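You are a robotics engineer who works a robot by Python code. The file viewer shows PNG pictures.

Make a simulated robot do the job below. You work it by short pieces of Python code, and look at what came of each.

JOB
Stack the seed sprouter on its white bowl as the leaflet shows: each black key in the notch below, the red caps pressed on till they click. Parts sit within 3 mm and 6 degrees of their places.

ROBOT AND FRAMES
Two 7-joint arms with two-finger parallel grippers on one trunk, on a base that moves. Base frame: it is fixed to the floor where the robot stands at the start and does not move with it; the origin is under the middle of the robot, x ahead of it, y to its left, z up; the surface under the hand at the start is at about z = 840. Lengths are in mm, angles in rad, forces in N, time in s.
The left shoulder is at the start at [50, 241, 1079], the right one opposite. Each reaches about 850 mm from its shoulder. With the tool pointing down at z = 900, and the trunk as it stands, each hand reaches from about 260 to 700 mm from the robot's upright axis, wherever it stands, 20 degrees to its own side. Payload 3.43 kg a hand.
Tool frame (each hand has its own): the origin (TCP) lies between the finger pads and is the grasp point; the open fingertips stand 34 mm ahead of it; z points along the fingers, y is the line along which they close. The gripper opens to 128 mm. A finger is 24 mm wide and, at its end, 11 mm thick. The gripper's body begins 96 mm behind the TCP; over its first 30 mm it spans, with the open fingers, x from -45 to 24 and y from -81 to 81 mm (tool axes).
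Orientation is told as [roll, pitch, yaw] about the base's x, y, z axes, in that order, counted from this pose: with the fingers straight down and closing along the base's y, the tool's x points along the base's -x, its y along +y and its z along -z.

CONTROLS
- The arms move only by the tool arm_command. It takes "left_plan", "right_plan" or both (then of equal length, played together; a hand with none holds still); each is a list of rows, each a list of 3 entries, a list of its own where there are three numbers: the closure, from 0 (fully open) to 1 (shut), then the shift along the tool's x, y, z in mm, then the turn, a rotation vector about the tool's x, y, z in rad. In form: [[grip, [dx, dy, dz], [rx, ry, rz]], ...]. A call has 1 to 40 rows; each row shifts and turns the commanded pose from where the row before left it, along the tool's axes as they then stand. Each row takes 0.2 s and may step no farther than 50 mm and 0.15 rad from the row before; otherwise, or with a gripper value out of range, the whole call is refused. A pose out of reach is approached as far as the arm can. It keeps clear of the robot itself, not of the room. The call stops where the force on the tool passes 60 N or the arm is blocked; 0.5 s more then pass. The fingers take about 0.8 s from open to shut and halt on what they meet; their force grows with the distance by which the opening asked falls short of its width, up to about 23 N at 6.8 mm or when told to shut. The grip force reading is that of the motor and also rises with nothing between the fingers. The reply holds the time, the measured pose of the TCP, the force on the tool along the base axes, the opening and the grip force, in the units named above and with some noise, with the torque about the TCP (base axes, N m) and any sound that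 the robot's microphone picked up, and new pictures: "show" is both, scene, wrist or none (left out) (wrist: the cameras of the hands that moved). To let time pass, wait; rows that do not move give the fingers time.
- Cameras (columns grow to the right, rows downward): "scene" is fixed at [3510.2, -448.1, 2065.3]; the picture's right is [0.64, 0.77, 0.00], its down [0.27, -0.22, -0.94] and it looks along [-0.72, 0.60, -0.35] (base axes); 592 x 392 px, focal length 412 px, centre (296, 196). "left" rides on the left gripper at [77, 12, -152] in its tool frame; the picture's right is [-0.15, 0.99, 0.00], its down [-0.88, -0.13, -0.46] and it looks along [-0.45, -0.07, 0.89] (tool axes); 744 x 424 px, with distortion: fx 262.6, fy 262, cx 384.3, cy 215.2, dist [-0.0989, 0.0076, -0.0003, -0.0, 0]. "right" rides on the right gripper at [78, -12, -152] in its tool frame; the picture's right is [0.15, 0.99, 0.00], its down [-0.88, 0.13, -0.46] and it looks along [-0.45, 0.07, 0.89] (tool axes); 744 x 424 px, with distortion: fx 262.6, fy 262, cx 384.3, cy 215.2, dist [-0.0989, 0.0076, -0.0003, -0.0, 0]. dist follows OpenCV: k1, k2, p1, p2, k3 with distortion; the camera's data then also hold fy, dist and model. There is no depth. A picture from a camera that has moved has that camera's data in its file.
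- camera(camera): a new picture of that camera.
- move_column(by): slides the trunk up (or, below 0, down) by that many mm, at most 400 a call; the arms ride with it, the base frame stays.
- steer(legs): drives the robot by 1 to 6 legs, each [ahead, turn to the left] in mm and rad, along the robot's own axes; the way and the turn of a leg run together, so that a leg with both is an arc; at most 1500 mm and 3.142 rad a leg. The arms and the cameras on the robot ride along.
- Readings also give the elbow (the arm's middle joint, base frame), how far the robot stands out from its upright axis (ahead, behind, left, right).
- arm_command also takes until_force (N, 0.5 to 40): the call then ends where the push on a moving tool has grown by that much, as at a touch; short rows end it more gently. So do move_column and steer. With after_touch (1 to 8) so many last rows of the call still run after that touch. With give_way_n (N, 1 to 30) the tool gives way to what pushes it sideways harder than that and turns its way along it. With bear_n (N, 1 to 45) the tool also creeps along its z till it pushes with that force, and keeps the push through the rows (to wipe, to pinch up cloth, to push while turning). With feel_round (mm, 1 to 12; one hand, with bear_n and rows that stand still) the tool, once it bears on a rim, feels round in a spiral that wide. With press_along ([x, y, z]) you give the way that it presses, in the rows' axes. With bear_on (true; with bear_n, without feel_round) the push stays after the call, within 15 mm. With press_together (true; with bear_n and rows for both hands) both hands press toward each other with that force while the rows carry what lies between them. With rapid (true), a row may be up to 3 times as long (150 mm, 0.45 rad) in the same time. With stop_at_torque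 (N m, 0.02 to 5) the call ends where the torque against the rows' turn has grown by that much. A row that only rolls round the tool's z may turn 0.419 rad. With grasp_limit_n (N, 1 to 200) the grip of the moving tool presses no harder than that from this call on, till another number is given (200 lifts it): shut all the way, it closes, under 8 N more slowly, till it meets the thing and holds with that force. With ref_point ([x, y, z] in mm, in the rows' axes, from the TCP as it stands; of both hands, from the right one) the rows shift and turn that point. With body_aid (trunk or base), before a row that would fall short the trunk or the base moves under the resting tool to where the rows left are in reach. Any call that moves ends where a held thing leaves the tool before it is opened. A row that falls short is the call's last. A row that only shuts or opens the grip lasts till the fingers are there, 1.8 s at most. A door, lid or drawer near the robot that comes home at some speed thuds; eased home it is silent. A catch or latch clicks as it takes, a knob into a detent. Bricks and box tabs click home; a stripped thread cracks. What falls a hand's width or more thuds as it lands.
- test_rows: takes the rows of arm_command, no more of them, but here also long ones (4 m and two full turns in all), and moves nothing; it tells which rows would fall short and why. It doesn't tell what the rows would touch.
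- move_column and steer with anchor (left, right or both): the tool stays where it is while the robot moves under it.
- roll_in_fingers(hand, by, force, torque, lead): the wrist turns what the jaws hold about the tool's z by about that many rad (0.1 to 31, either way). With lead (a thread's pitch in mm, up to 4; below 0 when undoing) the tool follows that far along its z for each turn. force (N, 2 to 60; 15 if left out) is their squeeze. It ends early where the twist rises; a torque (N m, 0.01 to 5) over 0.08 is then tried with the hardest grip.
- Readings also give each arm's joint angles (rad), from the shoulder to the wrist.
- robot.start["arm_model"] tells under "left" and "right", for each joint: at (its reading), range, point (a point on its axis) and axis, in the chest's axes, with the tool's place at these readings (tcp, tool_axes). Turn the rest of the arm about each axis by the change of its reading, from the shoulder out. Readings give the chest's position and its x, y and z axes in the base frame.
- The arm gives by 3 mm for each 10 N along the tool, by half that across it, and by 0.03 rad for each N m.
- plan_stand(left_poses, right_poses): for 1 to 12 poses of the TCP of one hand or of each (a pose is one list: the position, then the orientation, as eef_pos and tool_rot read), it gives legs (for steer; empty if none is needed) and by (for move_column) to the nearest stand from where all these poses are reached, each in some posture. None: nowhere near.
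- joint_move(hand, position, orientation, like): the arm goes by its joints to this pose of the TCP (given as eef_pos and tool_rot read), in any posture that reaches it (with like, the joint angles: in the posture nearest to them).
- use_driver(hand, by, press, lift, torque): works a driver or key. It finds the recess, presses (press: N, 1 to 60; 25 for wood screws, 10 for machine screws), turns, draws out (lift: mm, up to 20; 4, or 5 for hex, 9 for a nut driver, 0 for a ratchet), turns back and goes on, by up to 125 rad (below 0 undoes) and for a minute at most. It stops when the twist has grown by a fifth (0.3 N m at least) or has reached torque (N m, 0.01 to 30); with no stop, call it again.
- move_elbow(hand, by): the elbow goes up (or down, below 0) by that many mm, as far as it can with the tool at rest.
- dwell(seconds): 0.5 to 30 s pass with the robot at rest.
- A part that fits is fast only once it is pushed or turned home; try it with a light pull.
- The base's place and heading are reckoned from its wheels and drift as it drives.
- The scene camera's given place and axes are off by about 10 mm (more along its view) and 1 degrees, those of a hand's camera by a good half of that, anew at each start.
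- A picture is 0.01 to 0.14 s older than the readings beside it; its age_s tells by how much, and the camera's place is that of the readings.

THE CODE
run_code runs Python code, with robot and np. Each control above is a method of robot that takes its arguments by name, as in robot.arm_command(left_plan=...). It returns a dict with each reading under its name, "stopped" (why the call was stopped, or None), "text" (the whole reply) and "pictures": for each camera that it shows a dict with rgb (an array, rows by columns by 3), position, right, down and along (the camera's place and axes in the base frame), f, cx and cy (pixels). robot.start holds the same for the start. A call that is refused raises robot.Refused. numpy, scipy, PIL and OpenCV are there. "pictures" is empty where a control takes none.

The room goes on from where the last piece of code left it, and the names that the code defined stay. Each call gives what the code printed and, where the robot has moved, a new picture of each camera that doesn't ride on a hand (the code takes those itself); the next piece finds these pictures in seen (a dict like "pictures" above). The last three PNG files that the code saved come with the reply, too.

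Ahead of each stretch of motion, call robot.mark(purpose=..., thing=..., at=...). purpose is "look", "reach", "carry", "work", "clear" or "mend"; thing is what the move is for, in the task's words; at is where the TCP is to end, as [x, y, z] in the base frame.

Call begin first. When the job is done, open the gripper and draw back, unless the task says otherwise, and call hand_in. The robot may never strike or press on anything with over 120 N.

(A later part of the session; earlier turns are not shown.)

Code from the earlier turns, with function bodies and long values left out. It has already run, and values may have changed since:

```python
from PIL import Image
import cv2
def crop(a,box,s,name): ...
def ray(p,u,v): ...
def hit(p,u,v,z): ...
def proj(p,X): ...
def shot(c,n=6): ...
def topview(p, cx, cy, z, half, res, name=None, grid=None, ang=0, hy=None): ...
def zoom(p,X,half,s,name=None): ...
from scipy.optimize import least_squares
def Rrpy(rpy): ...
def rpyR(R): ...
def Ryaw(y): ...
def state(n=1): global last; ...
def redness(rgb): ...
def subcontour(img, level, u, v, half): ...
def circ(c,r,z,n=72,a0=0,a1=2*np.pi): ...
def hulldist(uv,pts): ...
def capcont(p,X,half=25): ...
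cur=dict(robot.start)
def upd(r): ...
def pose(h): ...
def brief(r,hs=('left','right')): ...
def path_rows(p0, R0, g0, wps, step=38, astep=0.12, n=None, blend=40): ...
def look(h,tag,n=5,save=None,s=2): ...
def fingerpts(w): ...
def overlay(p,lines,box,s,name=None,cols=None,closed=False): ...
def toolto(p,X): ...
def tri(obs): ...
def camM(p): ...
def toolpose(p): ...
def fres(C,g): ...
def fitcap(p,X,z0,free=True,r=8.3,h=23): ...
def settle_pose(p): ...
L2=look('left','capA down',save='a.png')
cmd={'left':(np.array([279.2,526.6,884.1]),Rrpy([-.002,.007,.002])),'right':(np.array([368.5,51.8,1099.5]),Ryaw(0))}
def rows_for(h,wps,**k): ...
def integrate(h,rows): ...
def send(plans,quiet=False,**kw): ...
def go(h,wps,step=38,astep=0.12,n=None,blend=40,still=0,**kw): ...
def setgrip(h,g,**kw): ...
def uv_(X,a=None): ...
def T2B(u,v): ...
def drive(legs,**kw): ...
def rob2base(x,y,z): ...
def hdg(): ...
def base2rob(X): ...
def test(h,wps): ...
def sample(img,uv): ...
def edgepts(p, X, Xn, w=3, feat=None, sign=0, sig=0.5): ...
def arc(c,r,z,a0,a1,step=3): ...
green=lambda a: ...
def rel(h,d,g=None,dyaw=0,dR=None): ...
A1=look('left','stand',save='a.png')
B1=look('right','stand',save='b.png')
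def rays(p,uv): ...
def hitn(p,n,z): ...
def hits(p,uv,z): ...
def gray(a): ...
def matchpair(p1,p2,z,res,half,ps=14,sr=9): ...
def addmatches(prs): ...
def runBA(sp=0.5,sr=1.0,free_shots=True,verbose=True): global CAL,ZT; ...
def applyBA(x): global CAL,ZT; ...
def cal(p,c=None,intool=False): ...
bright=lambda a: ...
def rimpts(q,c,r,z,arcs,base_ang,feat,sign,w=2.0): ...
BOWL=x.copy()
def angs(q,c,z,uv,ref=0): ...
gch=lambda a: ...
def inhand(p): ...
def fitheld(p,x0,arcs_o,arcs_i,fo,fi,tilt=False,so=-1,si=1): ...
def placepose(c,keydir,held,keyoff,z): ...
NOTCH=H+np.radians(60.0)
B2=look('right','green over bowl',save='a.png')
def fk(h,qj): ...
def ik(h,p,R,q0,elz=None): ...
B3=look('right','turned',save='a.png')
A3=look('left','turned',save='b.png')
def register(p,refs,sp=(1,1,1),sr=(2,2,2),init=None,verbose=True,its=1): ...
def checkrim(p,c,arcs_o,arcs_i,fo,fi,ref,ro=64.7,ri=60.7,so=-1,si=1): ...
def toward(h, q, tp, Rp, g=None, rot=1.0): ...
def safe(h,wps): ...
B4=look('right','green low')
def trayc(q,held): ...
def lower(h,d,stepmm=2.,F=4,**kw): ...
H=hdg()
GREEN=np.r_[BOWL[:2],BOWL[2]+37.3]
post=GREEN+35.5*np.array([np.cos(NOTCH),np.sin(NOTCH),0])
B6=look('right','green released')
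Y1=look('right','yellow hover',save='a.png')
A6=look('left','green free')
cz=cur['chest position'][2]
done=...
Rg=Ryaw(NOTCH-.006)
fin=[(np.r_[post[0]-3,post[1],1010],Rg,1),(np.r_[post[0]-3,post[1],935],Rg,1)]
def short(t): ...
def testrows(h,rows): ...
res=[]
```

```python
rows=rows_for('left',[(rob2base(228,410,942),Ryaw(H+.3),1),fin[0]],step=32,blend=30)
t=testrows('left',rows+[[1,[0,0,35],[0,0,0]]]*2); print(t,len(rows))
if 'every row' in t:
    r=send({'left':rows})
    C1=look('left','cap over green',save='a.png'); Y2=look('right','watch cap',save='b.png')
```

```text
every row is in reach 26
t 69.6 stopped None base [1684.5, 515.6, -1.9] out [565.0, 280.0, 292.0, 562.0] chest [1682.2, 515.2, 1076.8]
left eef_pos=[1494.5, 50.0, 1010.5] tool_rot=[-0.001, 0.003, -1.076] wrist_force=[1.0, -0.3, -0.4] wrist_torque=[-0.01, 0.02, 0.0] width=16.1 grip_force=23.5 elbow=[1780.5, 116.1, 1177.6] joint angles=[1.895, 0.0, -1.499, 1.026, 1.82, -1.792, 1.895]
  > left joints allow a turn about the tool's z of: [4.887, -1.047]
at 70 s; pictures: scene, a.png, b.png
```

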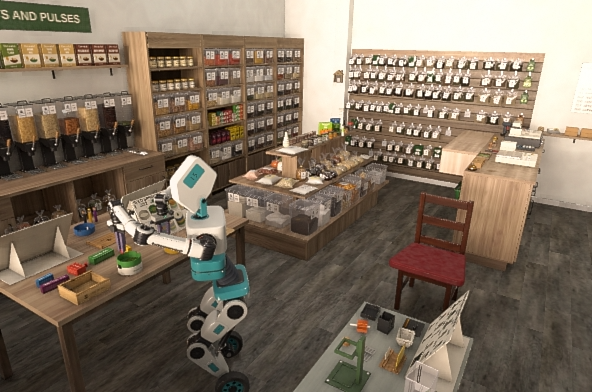

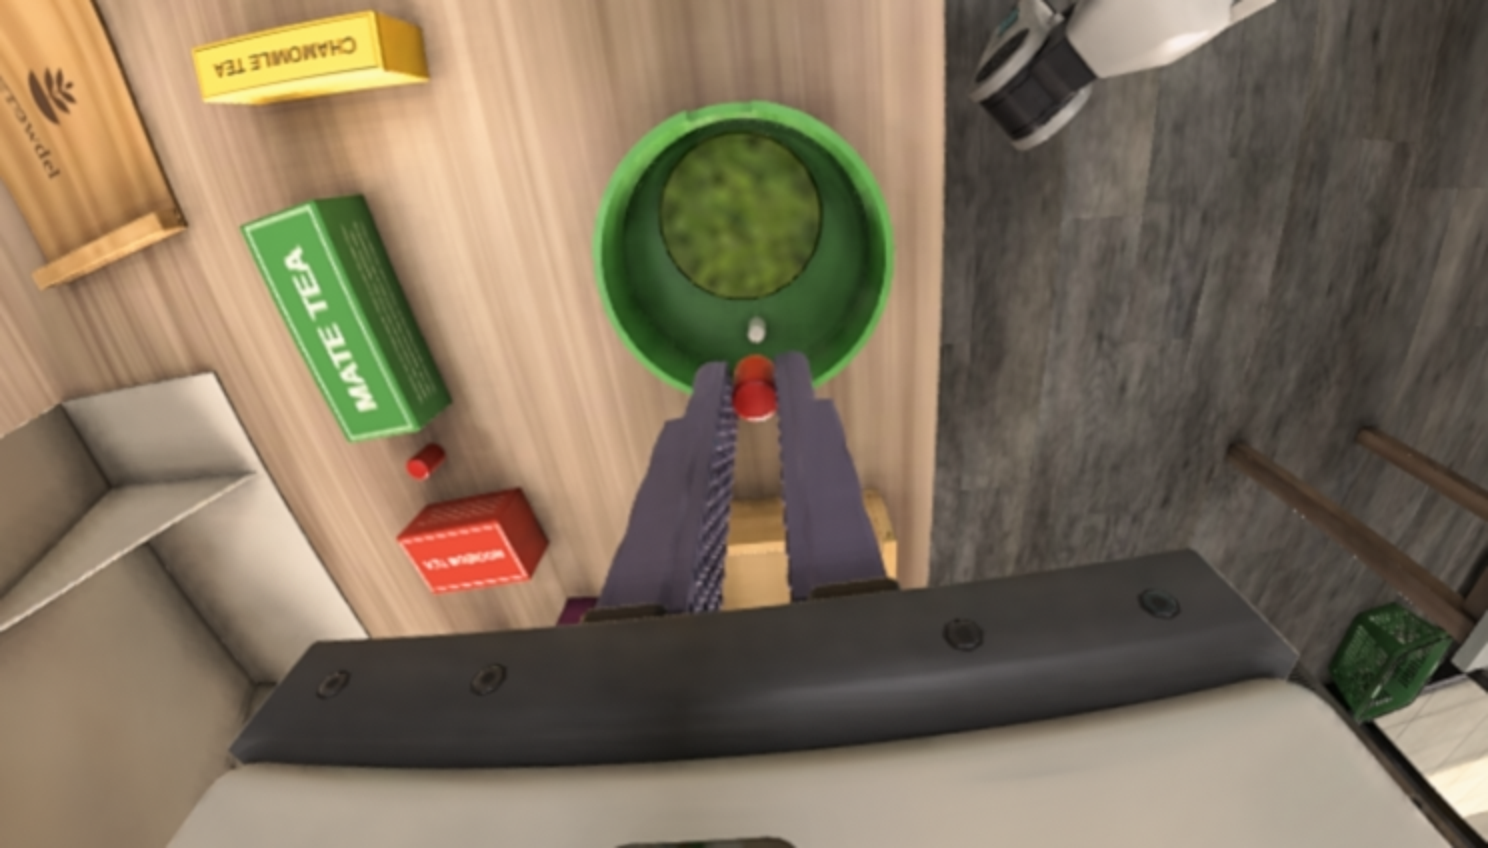

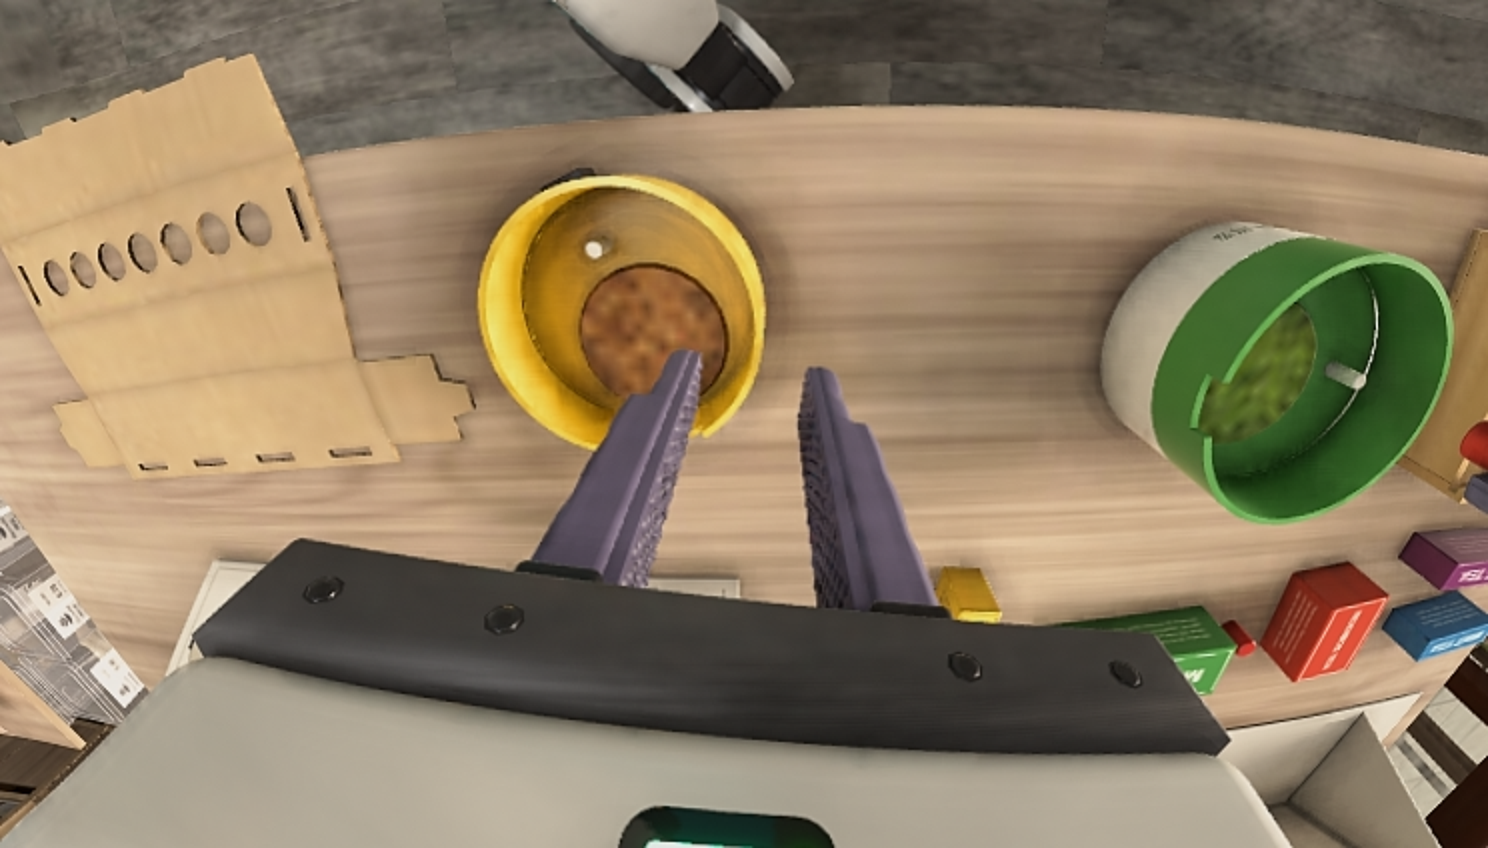

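```python
BODY={'left':np.array([(75,424),(105,368),(150,312),(600,265),(655,325),(744,424)],np.float32),'right':np.array([(0,410),(88,312),(145,260),(585,305),(625,372),(655,424)],np.float32)}
qy=cal(Y1); E1=hit(qy,200,143/2,ZT);E2=hit(qy,600,115/2,ZT); EN=np.array([-(E2-E1)[1],(E2-E1)[0]]); EN/=np.linalg.norm(EN)
if (BOWL[:2]-E1[:2])@EN<0: EN=-EN
TABLE=(E1[:2],EN); print('edge',base2rob(E1),np.degrees(np.arctan2(EN[1],EN[0])-H),(BOWL[:2]-E1[:2])@EN)
if '_mp' not in globals(): _mp=matchpair
def matchpair(p1,p2,z,res,half,**k):
    m=_mp(p1,p2,z,res,half,**k)
    if not m: return None
    ok=np.ones(len(m['W']),bool)
    for p,n in((p1,m['n1']),(p2,m['n2'])):
        q=cal(p); X=hitn(q,n,z); uv=proj(q,X)
        ok&=np.array([cv2.pointPolygonTest(BODY[p['hand']],(float(u),float(v)),True)<-12 for u,v in uv])
        if TABLE is not None:
            d=(hitn(q,n,ZT)[:,:2]-TABLE[0])@TABLE[1]; ok&=(d<-25) if z==0 else (d>15)
    if ok.sum()<4: return None
    for k_ in('n1','n2','W'): m[k_]=m[k_][ok]
    return m
register(B3,[A1,B1,B2,A3],init=[3,-1,0,0,0,6],sp=(2,2,1));register(B4,[B3,B2,A3],init=[3,-1,0,0,0,6],sp=(2,2,1));register(B6,[B3,B2,A3],init=[3,-1,0,0,0,6],sp=(2,2,1))
register(C1,[A1,A3,B1,B3,B2],init=[3,-1,0,0,0,6],sp=(2,2,1)); register(Y2,[A1,A3,B1,B3,B2,C1],init=[2,-1,0,0,0,6],sp=(2,2,1))
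a=zoom(cal(Y2),post-[0,0,24],16,20);b=zoom(cal(C1),post-[0,0,24],16,20);c=zoom(cal(C1),toolto(cal(C1),[0,0,33]),20,16)
Image.fromarray(np.hstack([a,b,c])).save('b.png')
```

```text
edge [  99.88 -273.15  841.34] -44.10850530791074 114.17813939686884
r turned fix [ 3.76 -0.53 -0.32 -1.91 -3.07  6.27] +- [0.04 0.07 0.04 0.18 0.06 0.12] med 0.079 [(0, 5), (841, 20), (0, 6), (841, 12), (0, 79), (841, 182), (0, 23), (841, 12)]
r green low fix [ 4.74 -2.07 -0.32 -2.63 -2.92  6.16] +- [0.04 0.07 0.04 0.16 0.06 0.1 ] med 0.083 [(0, 75), (841, 139), (0, 70), (841, 132), (0, 16), (841, 13)]
r green released fix [ 2.79 -1.92  0.89 -1.95 -2.76  7.29] +- [0.04 0.06 0.03 0.16 0.06 0.11] med 0.061 [(0, 75), (841, 124), (0, 70), (841, 120), (0, 15), (841, 11)]
l cap over green fix [ 3.8  -1.96 -2.6  -0.07 -2.95  8.97] +- [0.06 0.08 0.04 0.15 0.06 0.1 ] med 0.065 [(0, 26), (841, 8), (0, 56), (0, 8), (841, 17), (0, 83), (841, 103), (0, 82), (841, 108)]
r watch cap fix [ 0.84 -1.58  1.27  2.9   1.15  6.77] +- [0.14 0.12 0.1  0.33 0.89 0.27] med 0.204 [(841, 101), (841, 70), (841, 30), (841, 51), (841, 53), (841, 40)]
origin 659 173 scale 20
origin 362 148 scale 20
origin 358 174 scale 16
at 70 s; pictures: b.png
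```

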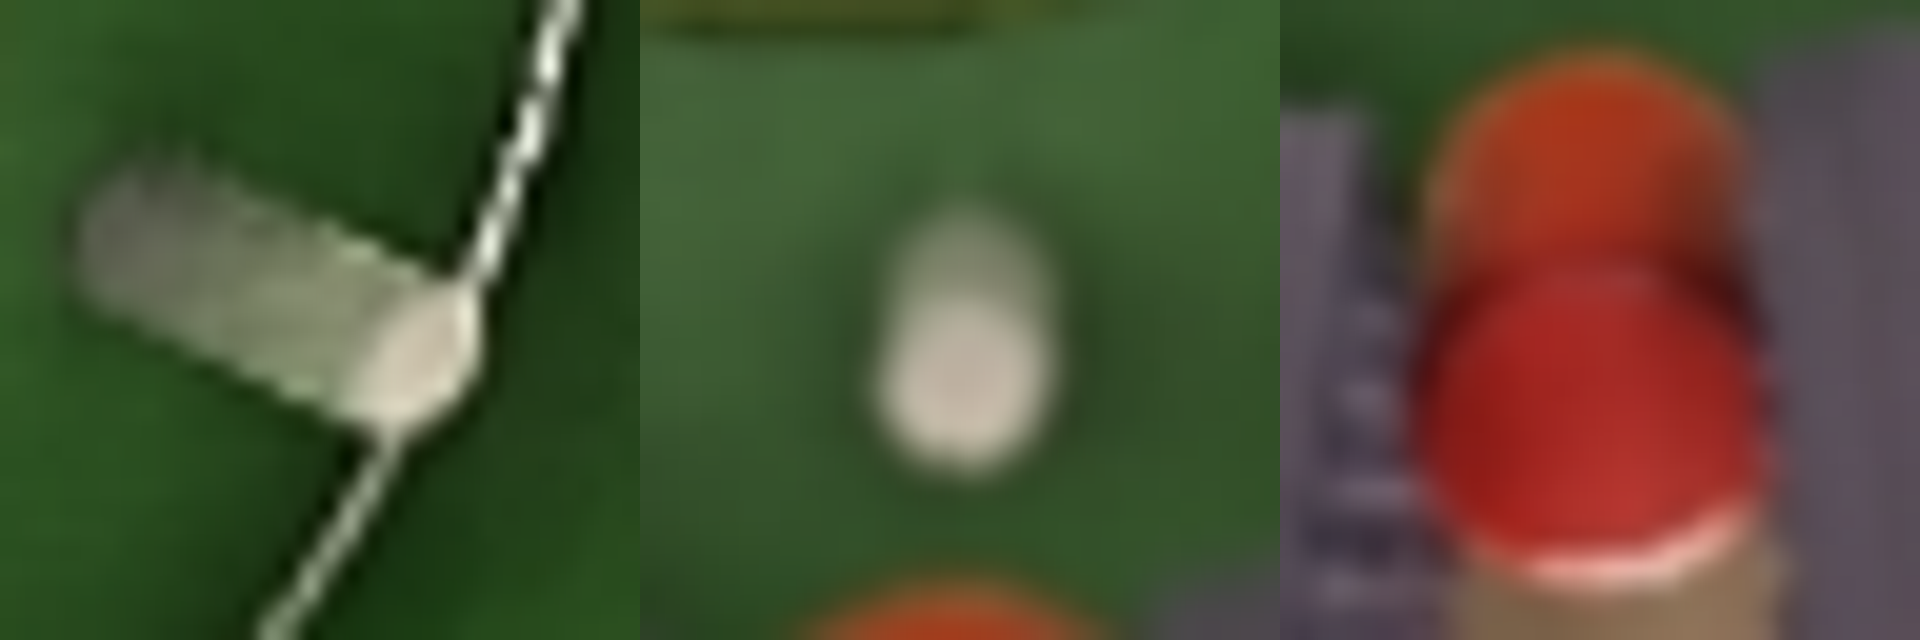

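```python
obs=[(cal(Y2),659+418/20,173+357/20),(cal(C1),362+(963-640)/20,148+382/20),(cal(B6),431+(1001-640)/20,229+374/20),(cal(A6),208+(1600-1280)/20,258+368/20)]
PT,e=tri(obs); print(PT,e,PT-GREEN,np.linalg.norm((PT-GREEN)[:2]),np.degrees(np.arctan2(*(PT-GREEN)[1::-1])-NOTCH))
print(tri(obs[:2]))
print('base',tri([(cal(Y2),659+140/20,173+232/20),(cal(B6),431+(920-640)/20,229+155/20),(cal(C1),362+(970-640)/20,148+280/20)]))
# held cap: bottom height known from the pick (table at ZT, TCP at the grasp)
zb=ZT-cal(L2)['tcp'][2]; print('cap bottom below TCP',zb,'cap on table',fitcap(L2,[277,528,850],ZT),cal(L2)['tcp'])
q=inhand(C1)
pts=np.array([(1600,48),(1530,66),(1470,115),(1432,190),(1670,64),(1725,110),(1752,180),(1412,430),(1425,490),(1480,560),(1600,594),(1700,570),(1755,510),(1774,440),(1418,330),(1762,320)])
pts=(pts-[1280,0])/16+[358,174]
def fcap(q,pts,zb):
    f=lambda x: hulldist(proj(q,np.vstack([circ(x,x[2],zb),circ(x,x[2],zb+x[3])])),pts)
    s=least_squares(f,[0,0,8,23]); return s.x,np.std(s.fun)
print(fcap(q,pts,zb))
for p in(A1,A3,C1):
    c=capcont(p,toolto(cal(p),[0,0,33])); print(fcap(inhand(p),c,zb))
```

```text
[1498.18   48.    908.55] [array([-0.03,  0.12]), array([ 0.15, -0.24]), array([-0.04,  0.08]), array([0.08, 0.06])] [ 17.41 -31.97 -20.13] 36.40093899540628 -0.09550164338741239
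(array([1498.26,   47.64,  908.25]), [array([-0.06,  0.08]), array([0.09, 0.02])])
base (array([1498.08,   48.26,  891.95]), [array([-0.17, -0.01]), array([0.11, 0.22]), array([-0.08, -0.04])])
cap bottom below TCP -44.26726328339146 cap on table (array([276.6 , 527.99,   7.56,  24.68]), np.float64(0.2954969797922913)) [277.8  526.54 885.61]
(array([-1.9 ,  0.01,  7.75, 27.78]), np.float64(0.1920442494300941))
(array([-2.38,  0.2 ,  6.82, 29.93]), np.float64(0.5276443911002436))
(array([-2.27,  0.07,  6.95, 29.78]), np.float64(0.4268186776674332))
(array([-0.97, -0.49,  7.52, 23.82]), np.float64(0.7572401851564385))
at 70 s; pictures: none, as the robot has not moved
```

```python
HC=np.array([-1.6,0,-44.3])
tp,Rp=placepose(PT,NOTCH,HC,0,957.5)
w=toward('left',cal(C1),tp,Rp); safe('left',[w])
r=go('left',[w],step=20)
C2=look('left','cap low');Y3=look('right','watch cap low')
register(C2,[C1,B3,B2],init=[3,-1,0,0,0,6],sp=(2,2,1.5)); register(Y3,[Y2],init=Y2['fix'])
q=cal(C2); cb=trayc(q,HC); print('cap bottom - post top',cb-PT,rpyR(q['R'])*1000)
def show2(pa,pb,cb,PT,name):
    ims=[]
    for p in(pa,pb):
        q=cal(p);u,v=proj(q,PT+[0,0,5])[0].astype(int)
        ims.append(overlay(q,[circ(PT,4,PT[2]),circ(PT,4,PT[2]-16.5),circ(cb,7.9,cb[2]),circ(cb,7.9,cb[2]+27)],(u-30,v-30,u+30,v+30),15,cols=[(0,255,255)]*2+[(255,255,0)]*2,closed=True))
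    Image.fromarray(np.hstack(ims)).save(name)
show2(C2,Y3,cb,PT,'a.png')
```

```text
t 71.1 stopped None base [1684.5, 515.7, -1.9] out [566.0, 280.0, 296.0, 562.0] chest [1682.2, 515.2, 1076.8]
left eef_pos=[1493.8, 49.7, 957.5] tool_rot=[0.001, -0.002, -1.08] wrist_force=[0.0, 0.1, 0.4] wrist_torque=[0.0, -0.01, -0.03] width=16.1 grip_force=23.1 elbow=[1785.6, 107.7, 1148.0] joint angles=[1.803, 0.03, -1.532, 1.121, 1.761, -1.712, 1.932]
  > left joints allow a turn about the tool's z of: [4.887, -1.047]
l cap low fix [ 3.89 -1.53 -1.96 -1.12 -2.78  6.47] +- [0.06 0.07 0.04 0.15 0.06 0.1 ] med 0.053 [(0, 119), (841, 128), (0, 80), (841, 86), (0, 79), (841, 85)]
r watch cap low fix [ 1.24 -2.56  0.88  3.29 -0.34  5.86] +- [0.05 0.07 0.06 0.19 0.36 0.1 ] med 0.075 [(841, 298)]
cap bottom - post top [-0.46  1.29  4.93] [    1.73    -5.52 -1073.18]
at 71 s; pictures: scene, a.png
```

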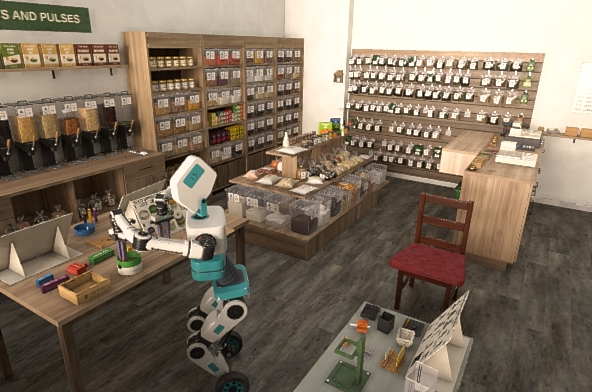

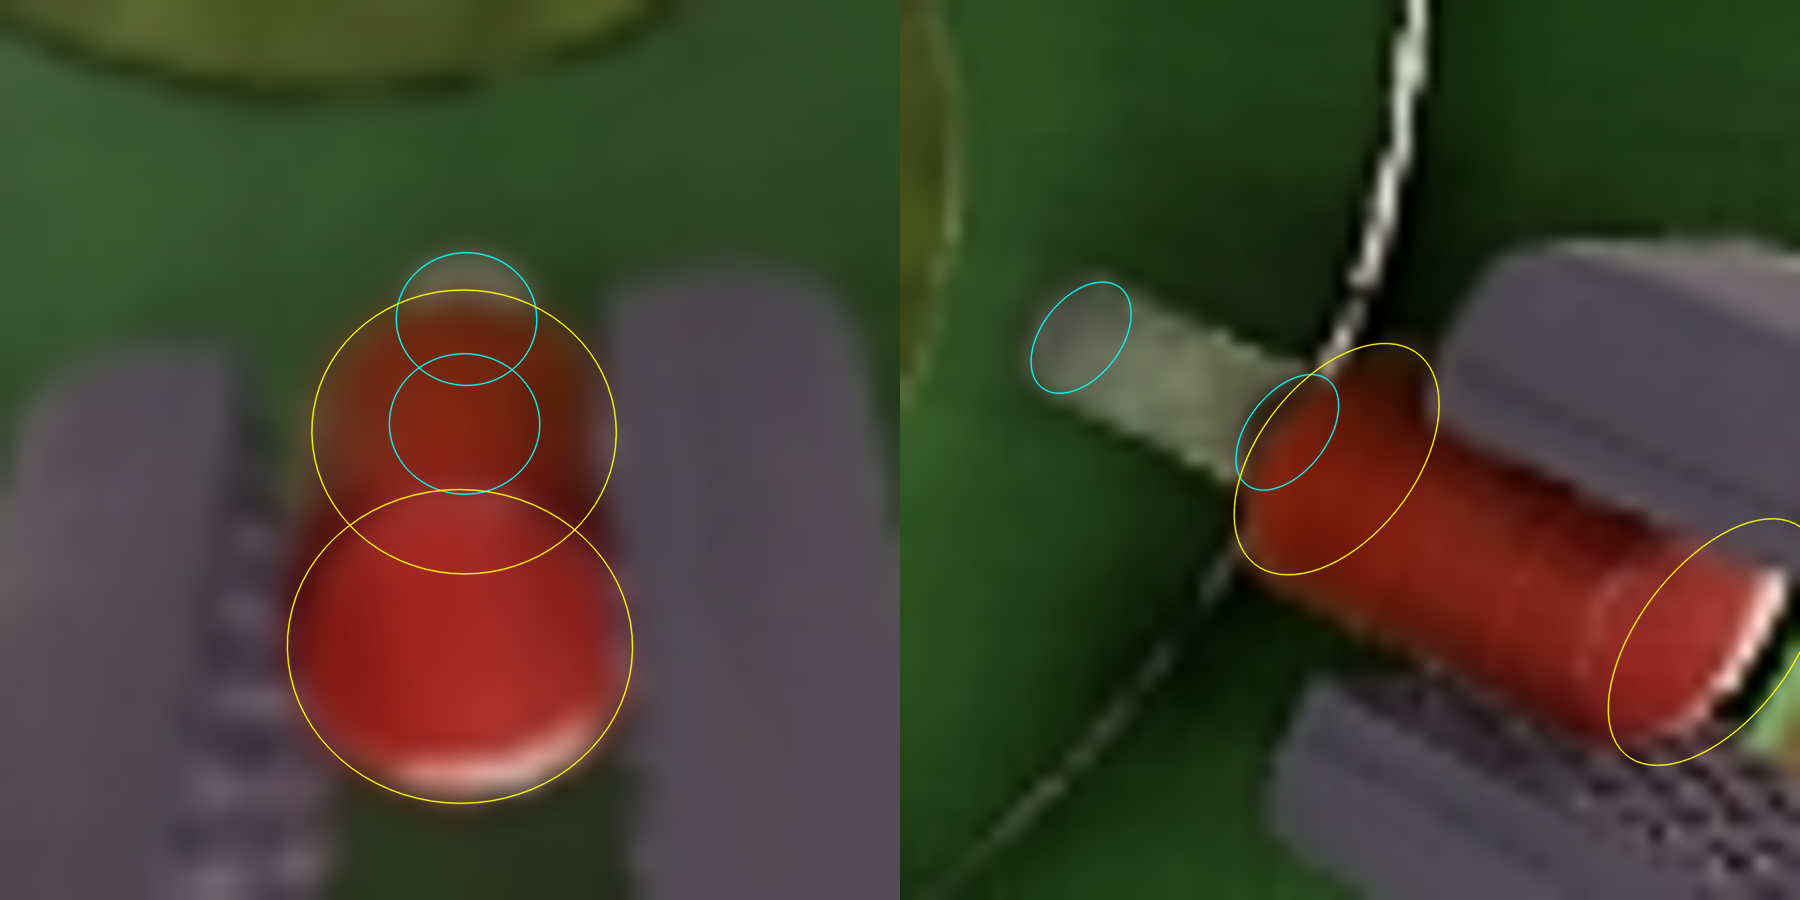

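```python
robot.mark(purpose='work',thing='red cap',at=[float(cmd['left'][0][0]),float(cmd['left'][0][1]),936])
R=cmd['left'][1]
rows=[[1,(R.T@np.array([.37,-1.05,-1.5])).tolist(),[0,0,0]]]+[[1,(R.T@np.array([0,0,-1.5])).tolist(),[0,0,0]]]*15
r=send({'left':rows},until_force=5)
C3=look('left','cap touch');Y4=look('right','watch cap touch')
register(C3,[C2,C1],init=[3,-1,0,0,0,6],sp=(2,2,1.5)); register(Y4,[Y2],init=Y2['fix'])
q=cal(C3); cb=trayc(q,HC); print('cap bottom - post top',cb-PT,rpyR(q['R'])*1000)
show2(C3,Y4,cb,PT,'a.png')
```

```text
t 74.6 stopped None base [1684.5, 515.7, -1.9] out [567.0, 280.0, 297.0, 562.0] chest [1684.7, 514.2, 1075.3]
left eef_pos=[1496.3, 46.9, 934.9] tool_rot=[0.001, -0.002, -1.08] wrist_force=[0.0, -0.3, 2.3] wrist_torque=[0.03, 0.01, 0.04] width=16.1 grip_force=23.3 elbow=[1788.6, 104.0, 1140.0] joint angles=[1.782, 0.042, -1.573, 1.147, 1.759, -1.665, 1.936]
  > left joints allow a turn about the tool's z of: [4.887, -1.047]
l cap touch fix [ 3.24 -0.71 -1.09 -0.35 -2.95  7.63] +- [0.06 0.08 0.04 0.16 0.07 0.12] med 0.057 [(0, 114), (841, 123), (0, 114), (841, 114)]
r watch cap touch fix [ 1.33 -2.58  0.94  3.33 -0.36  5.89] +- [0.05 0.07 0.06 0.19 0.36 0.1 ] med 0.08 [(841, 302)]
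cap bottom - post top [  0.57  -0.83 -17.43] [    1.63    -4.31 -1072.82]
at 75 s; pictures: scene, a.png
```

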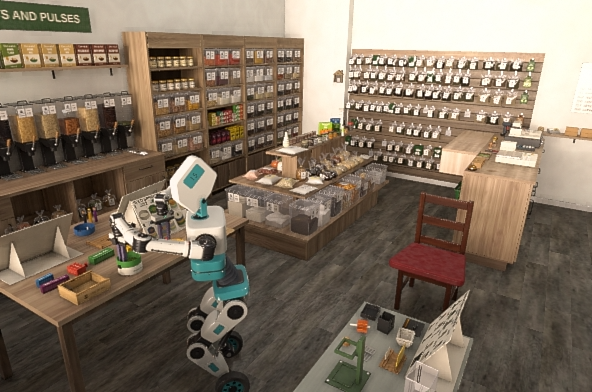

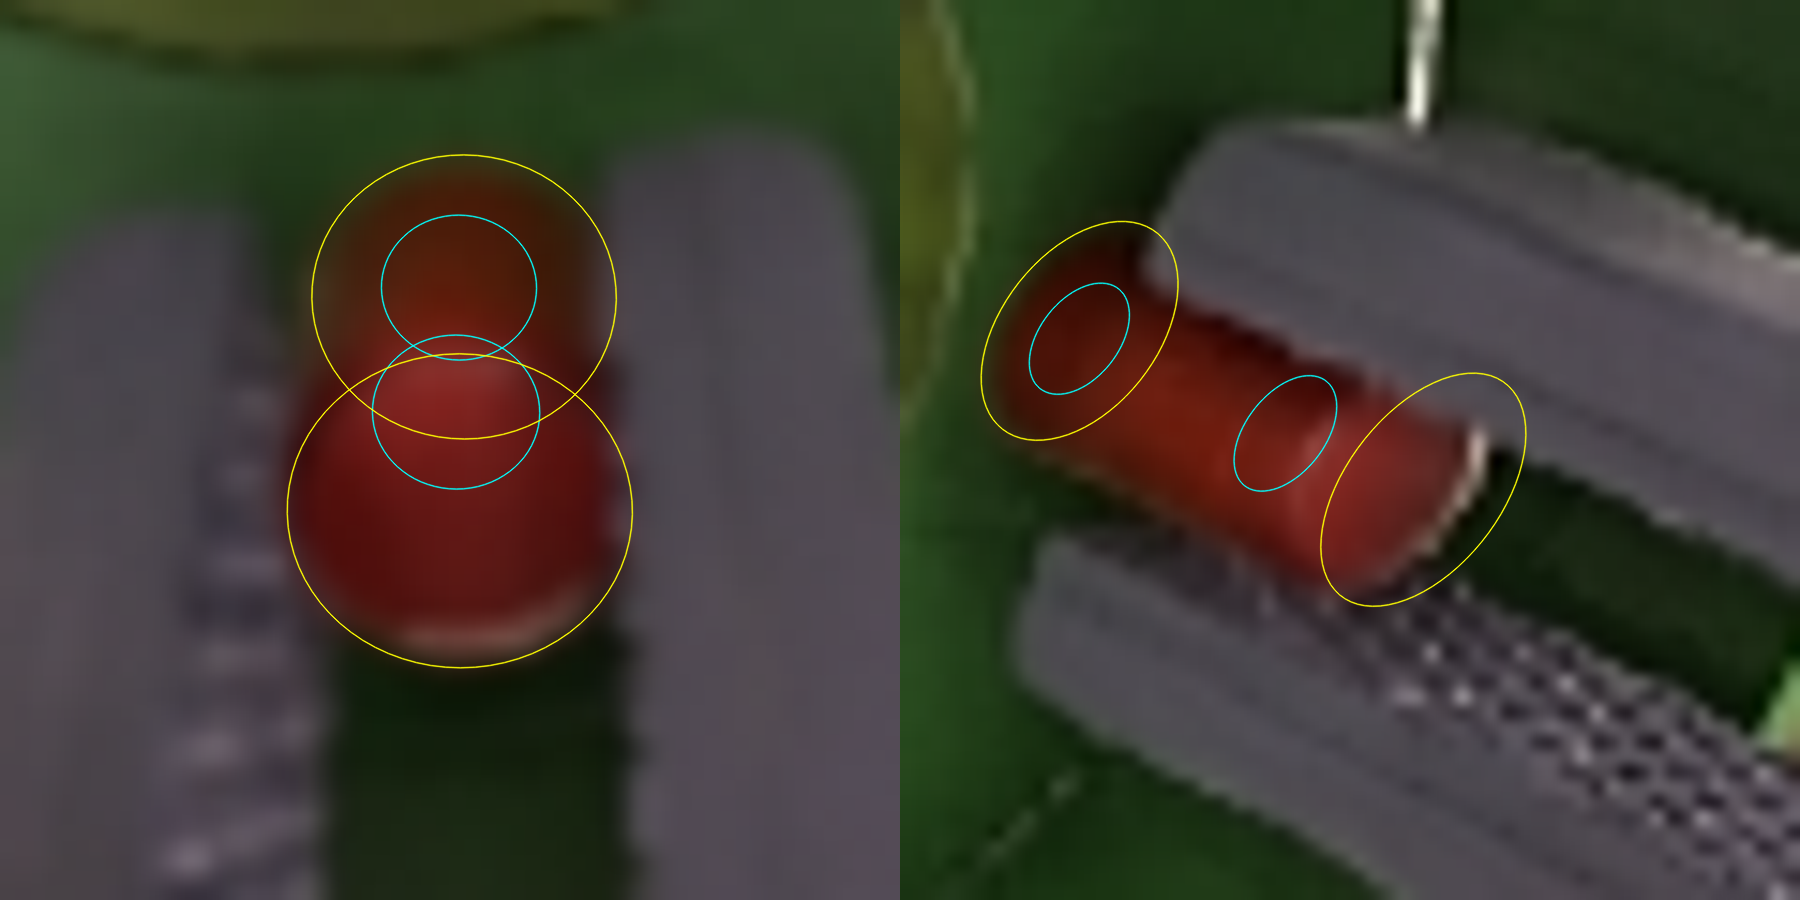

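```python
r=lower('left',8,stepmm=1.,F=16)
C4=look('left','cap pressed');Y5=look('right','watch cap pressed')
register(C4,[C3,C2],init=[3,-1,0,0,0,6],sp=(2,2,1.5)); register(Y5,[Y2],init=Y2['fix'])
q=cal(C4); cb=trayc(q,HC); print('cap bottom - post top',cb-PT,rpyR(q['R'])*1000)
show2(C4,Y5,cb,PT,'a.png')
```

```text
!! resync left [1495.4    46.52  924.53]
t 76.5 stopped None base [1684.5, 515.6, -1.9] out [567.0, 280.0, 297.0, 562.0] chest [1683.7, 517.0, 1074.7]
left eef_pos=[1496.2, 47.9, 935.7] tool_rot=[-0.004, 0.0, -1.079] wrist_force=[-0.9, -1.2, 15.1] wrist_torque=[0.05, 0.0, 0.04] width=16.1 grip_force=23.3 elbow=[1790.0, 103.2, 1137.8] joint angles=[1.778, 0.045, -1.573, 1.15, 1.756, -1.66, 1.937]
  > left joints allow a turn about the tool's z of: [4.887, -1.047]
  > heard: snap
l cap pressed fix [ 4.38  0.2  -2.36 -1.16 -3.02  7.04] +- [0.06 0.07 0.04 0.16 0.07 0.11] med 0.047 [(0, 112), (841, 127), (0, 113), (841, 114)]
r watch cap pressed fix [ 1.31 -3.34  1.64  1.95  0.17  5.32] +- [0.05 0.07 0.06 0.2  0.37 0.1 ] med 0.079 [(841, 302)]
cap bottom - post top [  0.33  -0.86 -18.55] [   -2.25    -4.01 -1071.77]
at 77 s; pictures: scene, a.png
```

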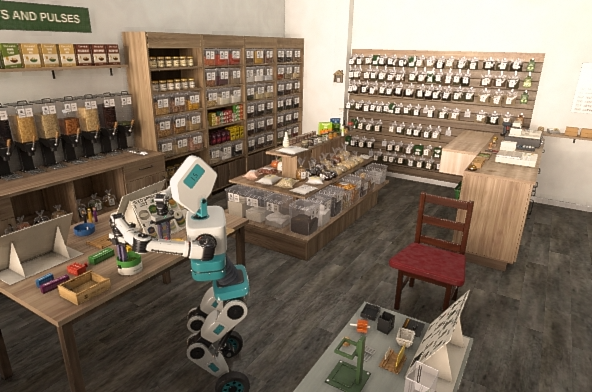

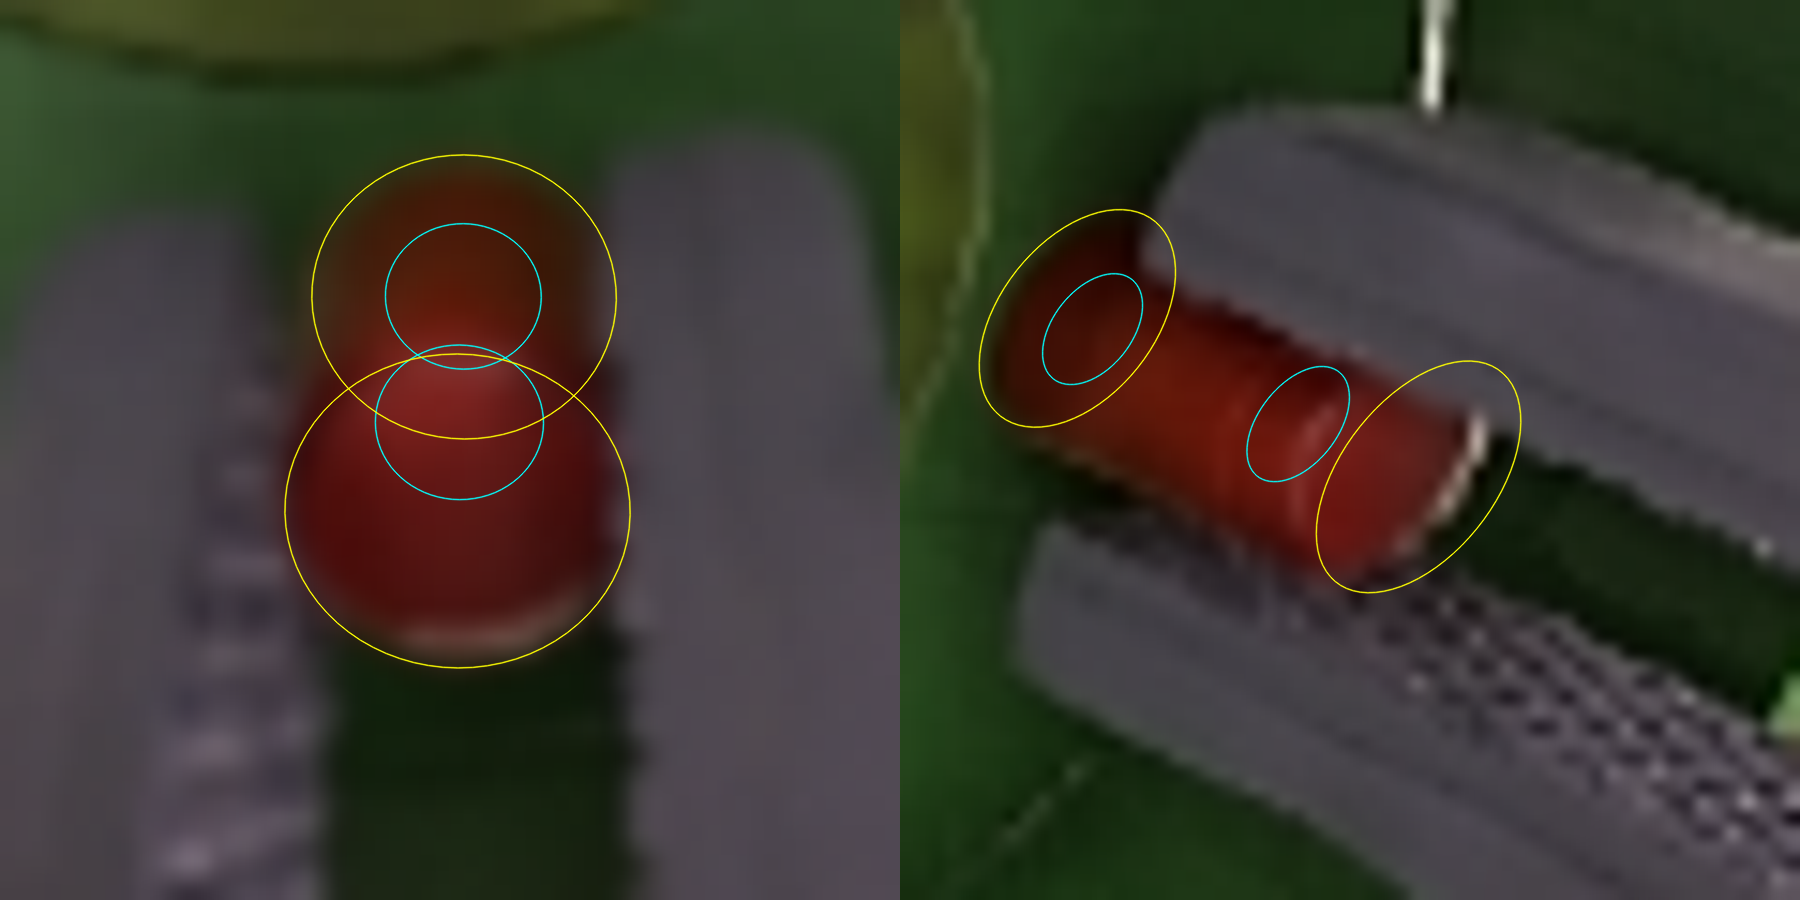

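```python
cmd['left']=(np.array([1495.4,46.52,924.53]),w[1])
def send(plans,quiet=False,**kw):
    r=upd(robot.arm_command(**{h+'_plan':v for h,v in plans.items()},**kw))
    for h,rows in plans.items():
        integrate(h,rows)
        if r['stopped'] or 'out of reach' in r['text'] or np.linalg.norm(cmd[h][0]-pose(h)[0])>16:
            print('!! resync',h,cmd[h][0]); cmd[h]=(pose(h)[0],cmd[h][1] if 'out of reach' not in r['text'] else pose(h)[1])
    if not quiet: brief(r,tuple(plans))
    return r
r=go('left',[rel('left',[0,0,12.5])],n=5,still=2)
Y6=look('right','watch pull')
def pair(pa,pb,box,s,name):
    Image.fromarray(np.hstack([np.array(Image.fromarray(g['rgb']).crop(box).resize(((box[2]-box[0])*s,(box[3]-box[1])*s),Image.BICUBIC)) for g in (pa,pb)])).save(name)
pair(Y4,Y6,(545,100,740,270),5,'a.png')
```

```text
t 78.0 stopped None base [1684.5, 515.7, -1.9] out [568.0, 280.0, 296.0, 562.0] chest [1682.5, 516.9, 1074.6]
left eef_pos=[1495.0, 46.4, 939.0] tool_rot=[0.0, -0.001, -1.08] wrist_force=[-0.1, -0.5, -0.2] wrist_torque=[-0.02, -0.01, -0.02] width=16.1 grip_force=23.1 elbow=[1786.7, 104.9, 1141.5] joint angles=[1.785, 0.038, -1.566, 1.134, 1.759, -1.676, 1.93]
  > left joints allow a turn about the tool's z of: [4.887, -1.047]
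at 78 s; pictures: scene, a.png
```

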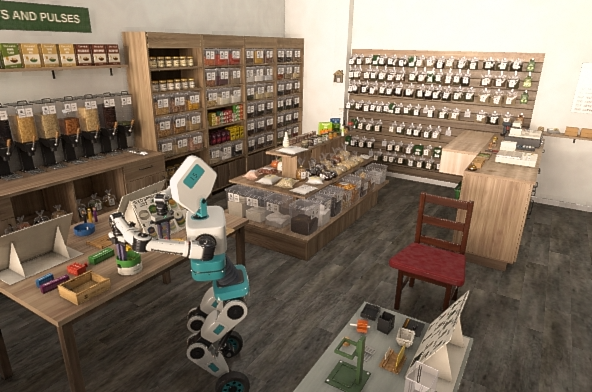

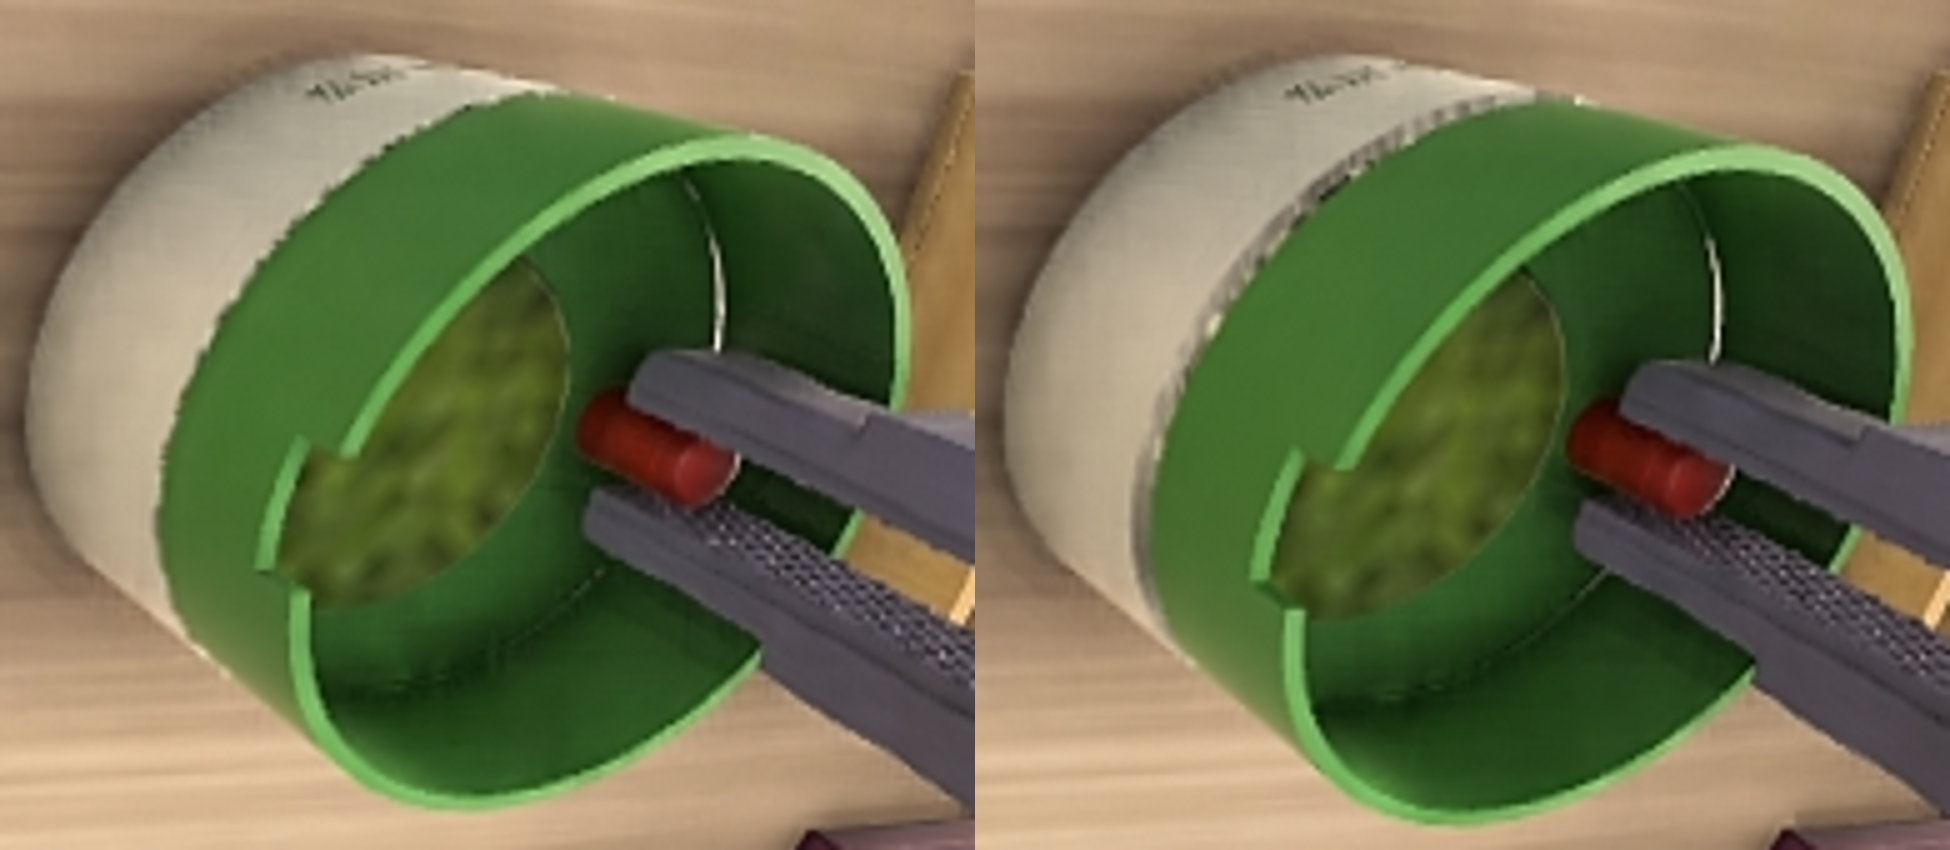

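```python
r=go('left',[rel('left',[0,0,-4.2])],n=3)
back=(rob2base(400,190,1030),Ryaw(H-np.radians(10)),.8)
robot.mark(purpose='clear',thing='red cap',at=back[0].tolist())
r=setgrip('left',.815)
wps=[rel('left',[0,0,80],.815),back]; safe('left',wps)
r=go('left',wps,blend=25,step=35)
C5=look('left','aside',save='a.png');Y7=look('right','green capped',save='b.png')
register(C5,[A1,A3,C1,B3],init=[3,-1,0,0,0,6],sp=(2,2,1.5)); register(Y7,[Y2],init=Y2['fix'])
```

```text
t 78.8 stopped None base [1684.5, 515.7, -1.9] out [569.0, 280.0, 297.0, 562.0] chest [1682.5, 516.9, 1074.6]
left eef_pos=[1494.3, 46.0, 935.9] tool_rot=[0.0, -0.001, -1.08] wrist_force=[-0.6, 0.5, -0.9] wrist_torque=[0.01, -0.01, -0.03] width=16.1 grip_force=22.5 elbow=[1786.7, 104.5, 1138.7] joint angles=[1.778, 0.038, -1.567, 1.138, 1.754, -1.669, 1.932]
  > left joints allow a turn about the tool's z of: [4.887, -1.047]
t 79.6 stopped None base [1684.5, 515.6, -1.9] out [568.0, 280.0, 297.0, 562.0] chest [1682.5, 516.9, 1074.7]
left eef_pos=[1495.1, 48.2, 937.1] tool_rot=[0.0, -0.001, -1.08] wrist_force=[0.5, -1.0, -0.2] wrist_torque=[-0.02, -0.02, 0.01] width=24.1 grip_force=0.1 elbow=[1787.8, 103.6, 1138.1] joint angles=[1.778, 0.042, -1.567, 1.145, 1.754, -1.669, 1.936]
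  > left joints allow a turn about the tool's z of: [4.887, -1.047]
t 83.7 stopped None base [1684.5, 515.7, -1.9] out [444.0, 280.0, 505.0, 562.0] chest [1682.5, 516.9, 1074.7]
left eef_pos=[1731.2, 77.9, 1031.3] tool_rot=[-0.002, -0.001, -2.079] wrist_force=[-0.4, -0.6, -0.3] wrist_torque=[-0.01, 0.01, -0.03] width=25.9 grip_force=0.2 elbow=[2015.7, 121.9, 1180.6] joint angles=[2.037, 0.771, -1.517, 1.845, 2.005, -1.833, 0.965]
  > left joints allow a turn about the tool's z of: [4.014, -2.094]
l aside fix [ 3.25  0.18 -0.56 -0.73 -2.41  7.52] +- [0.16 0.13 0.11 0.12 0.13 0.09] med 0.041 [(0, 244), (841, 77), (0, 208), (841, 55), (0, 22), (0, 4), (841, 13)]
r green capped fix [ 1.79 -3.53  1.29  2.54  0.91  7.6 ] +- [0.05 0.07 0.06 0.18 0.36 0.09] med 0.046 [(841, 302)]
at 84 s; pictures: scene, a.png, b.png
```

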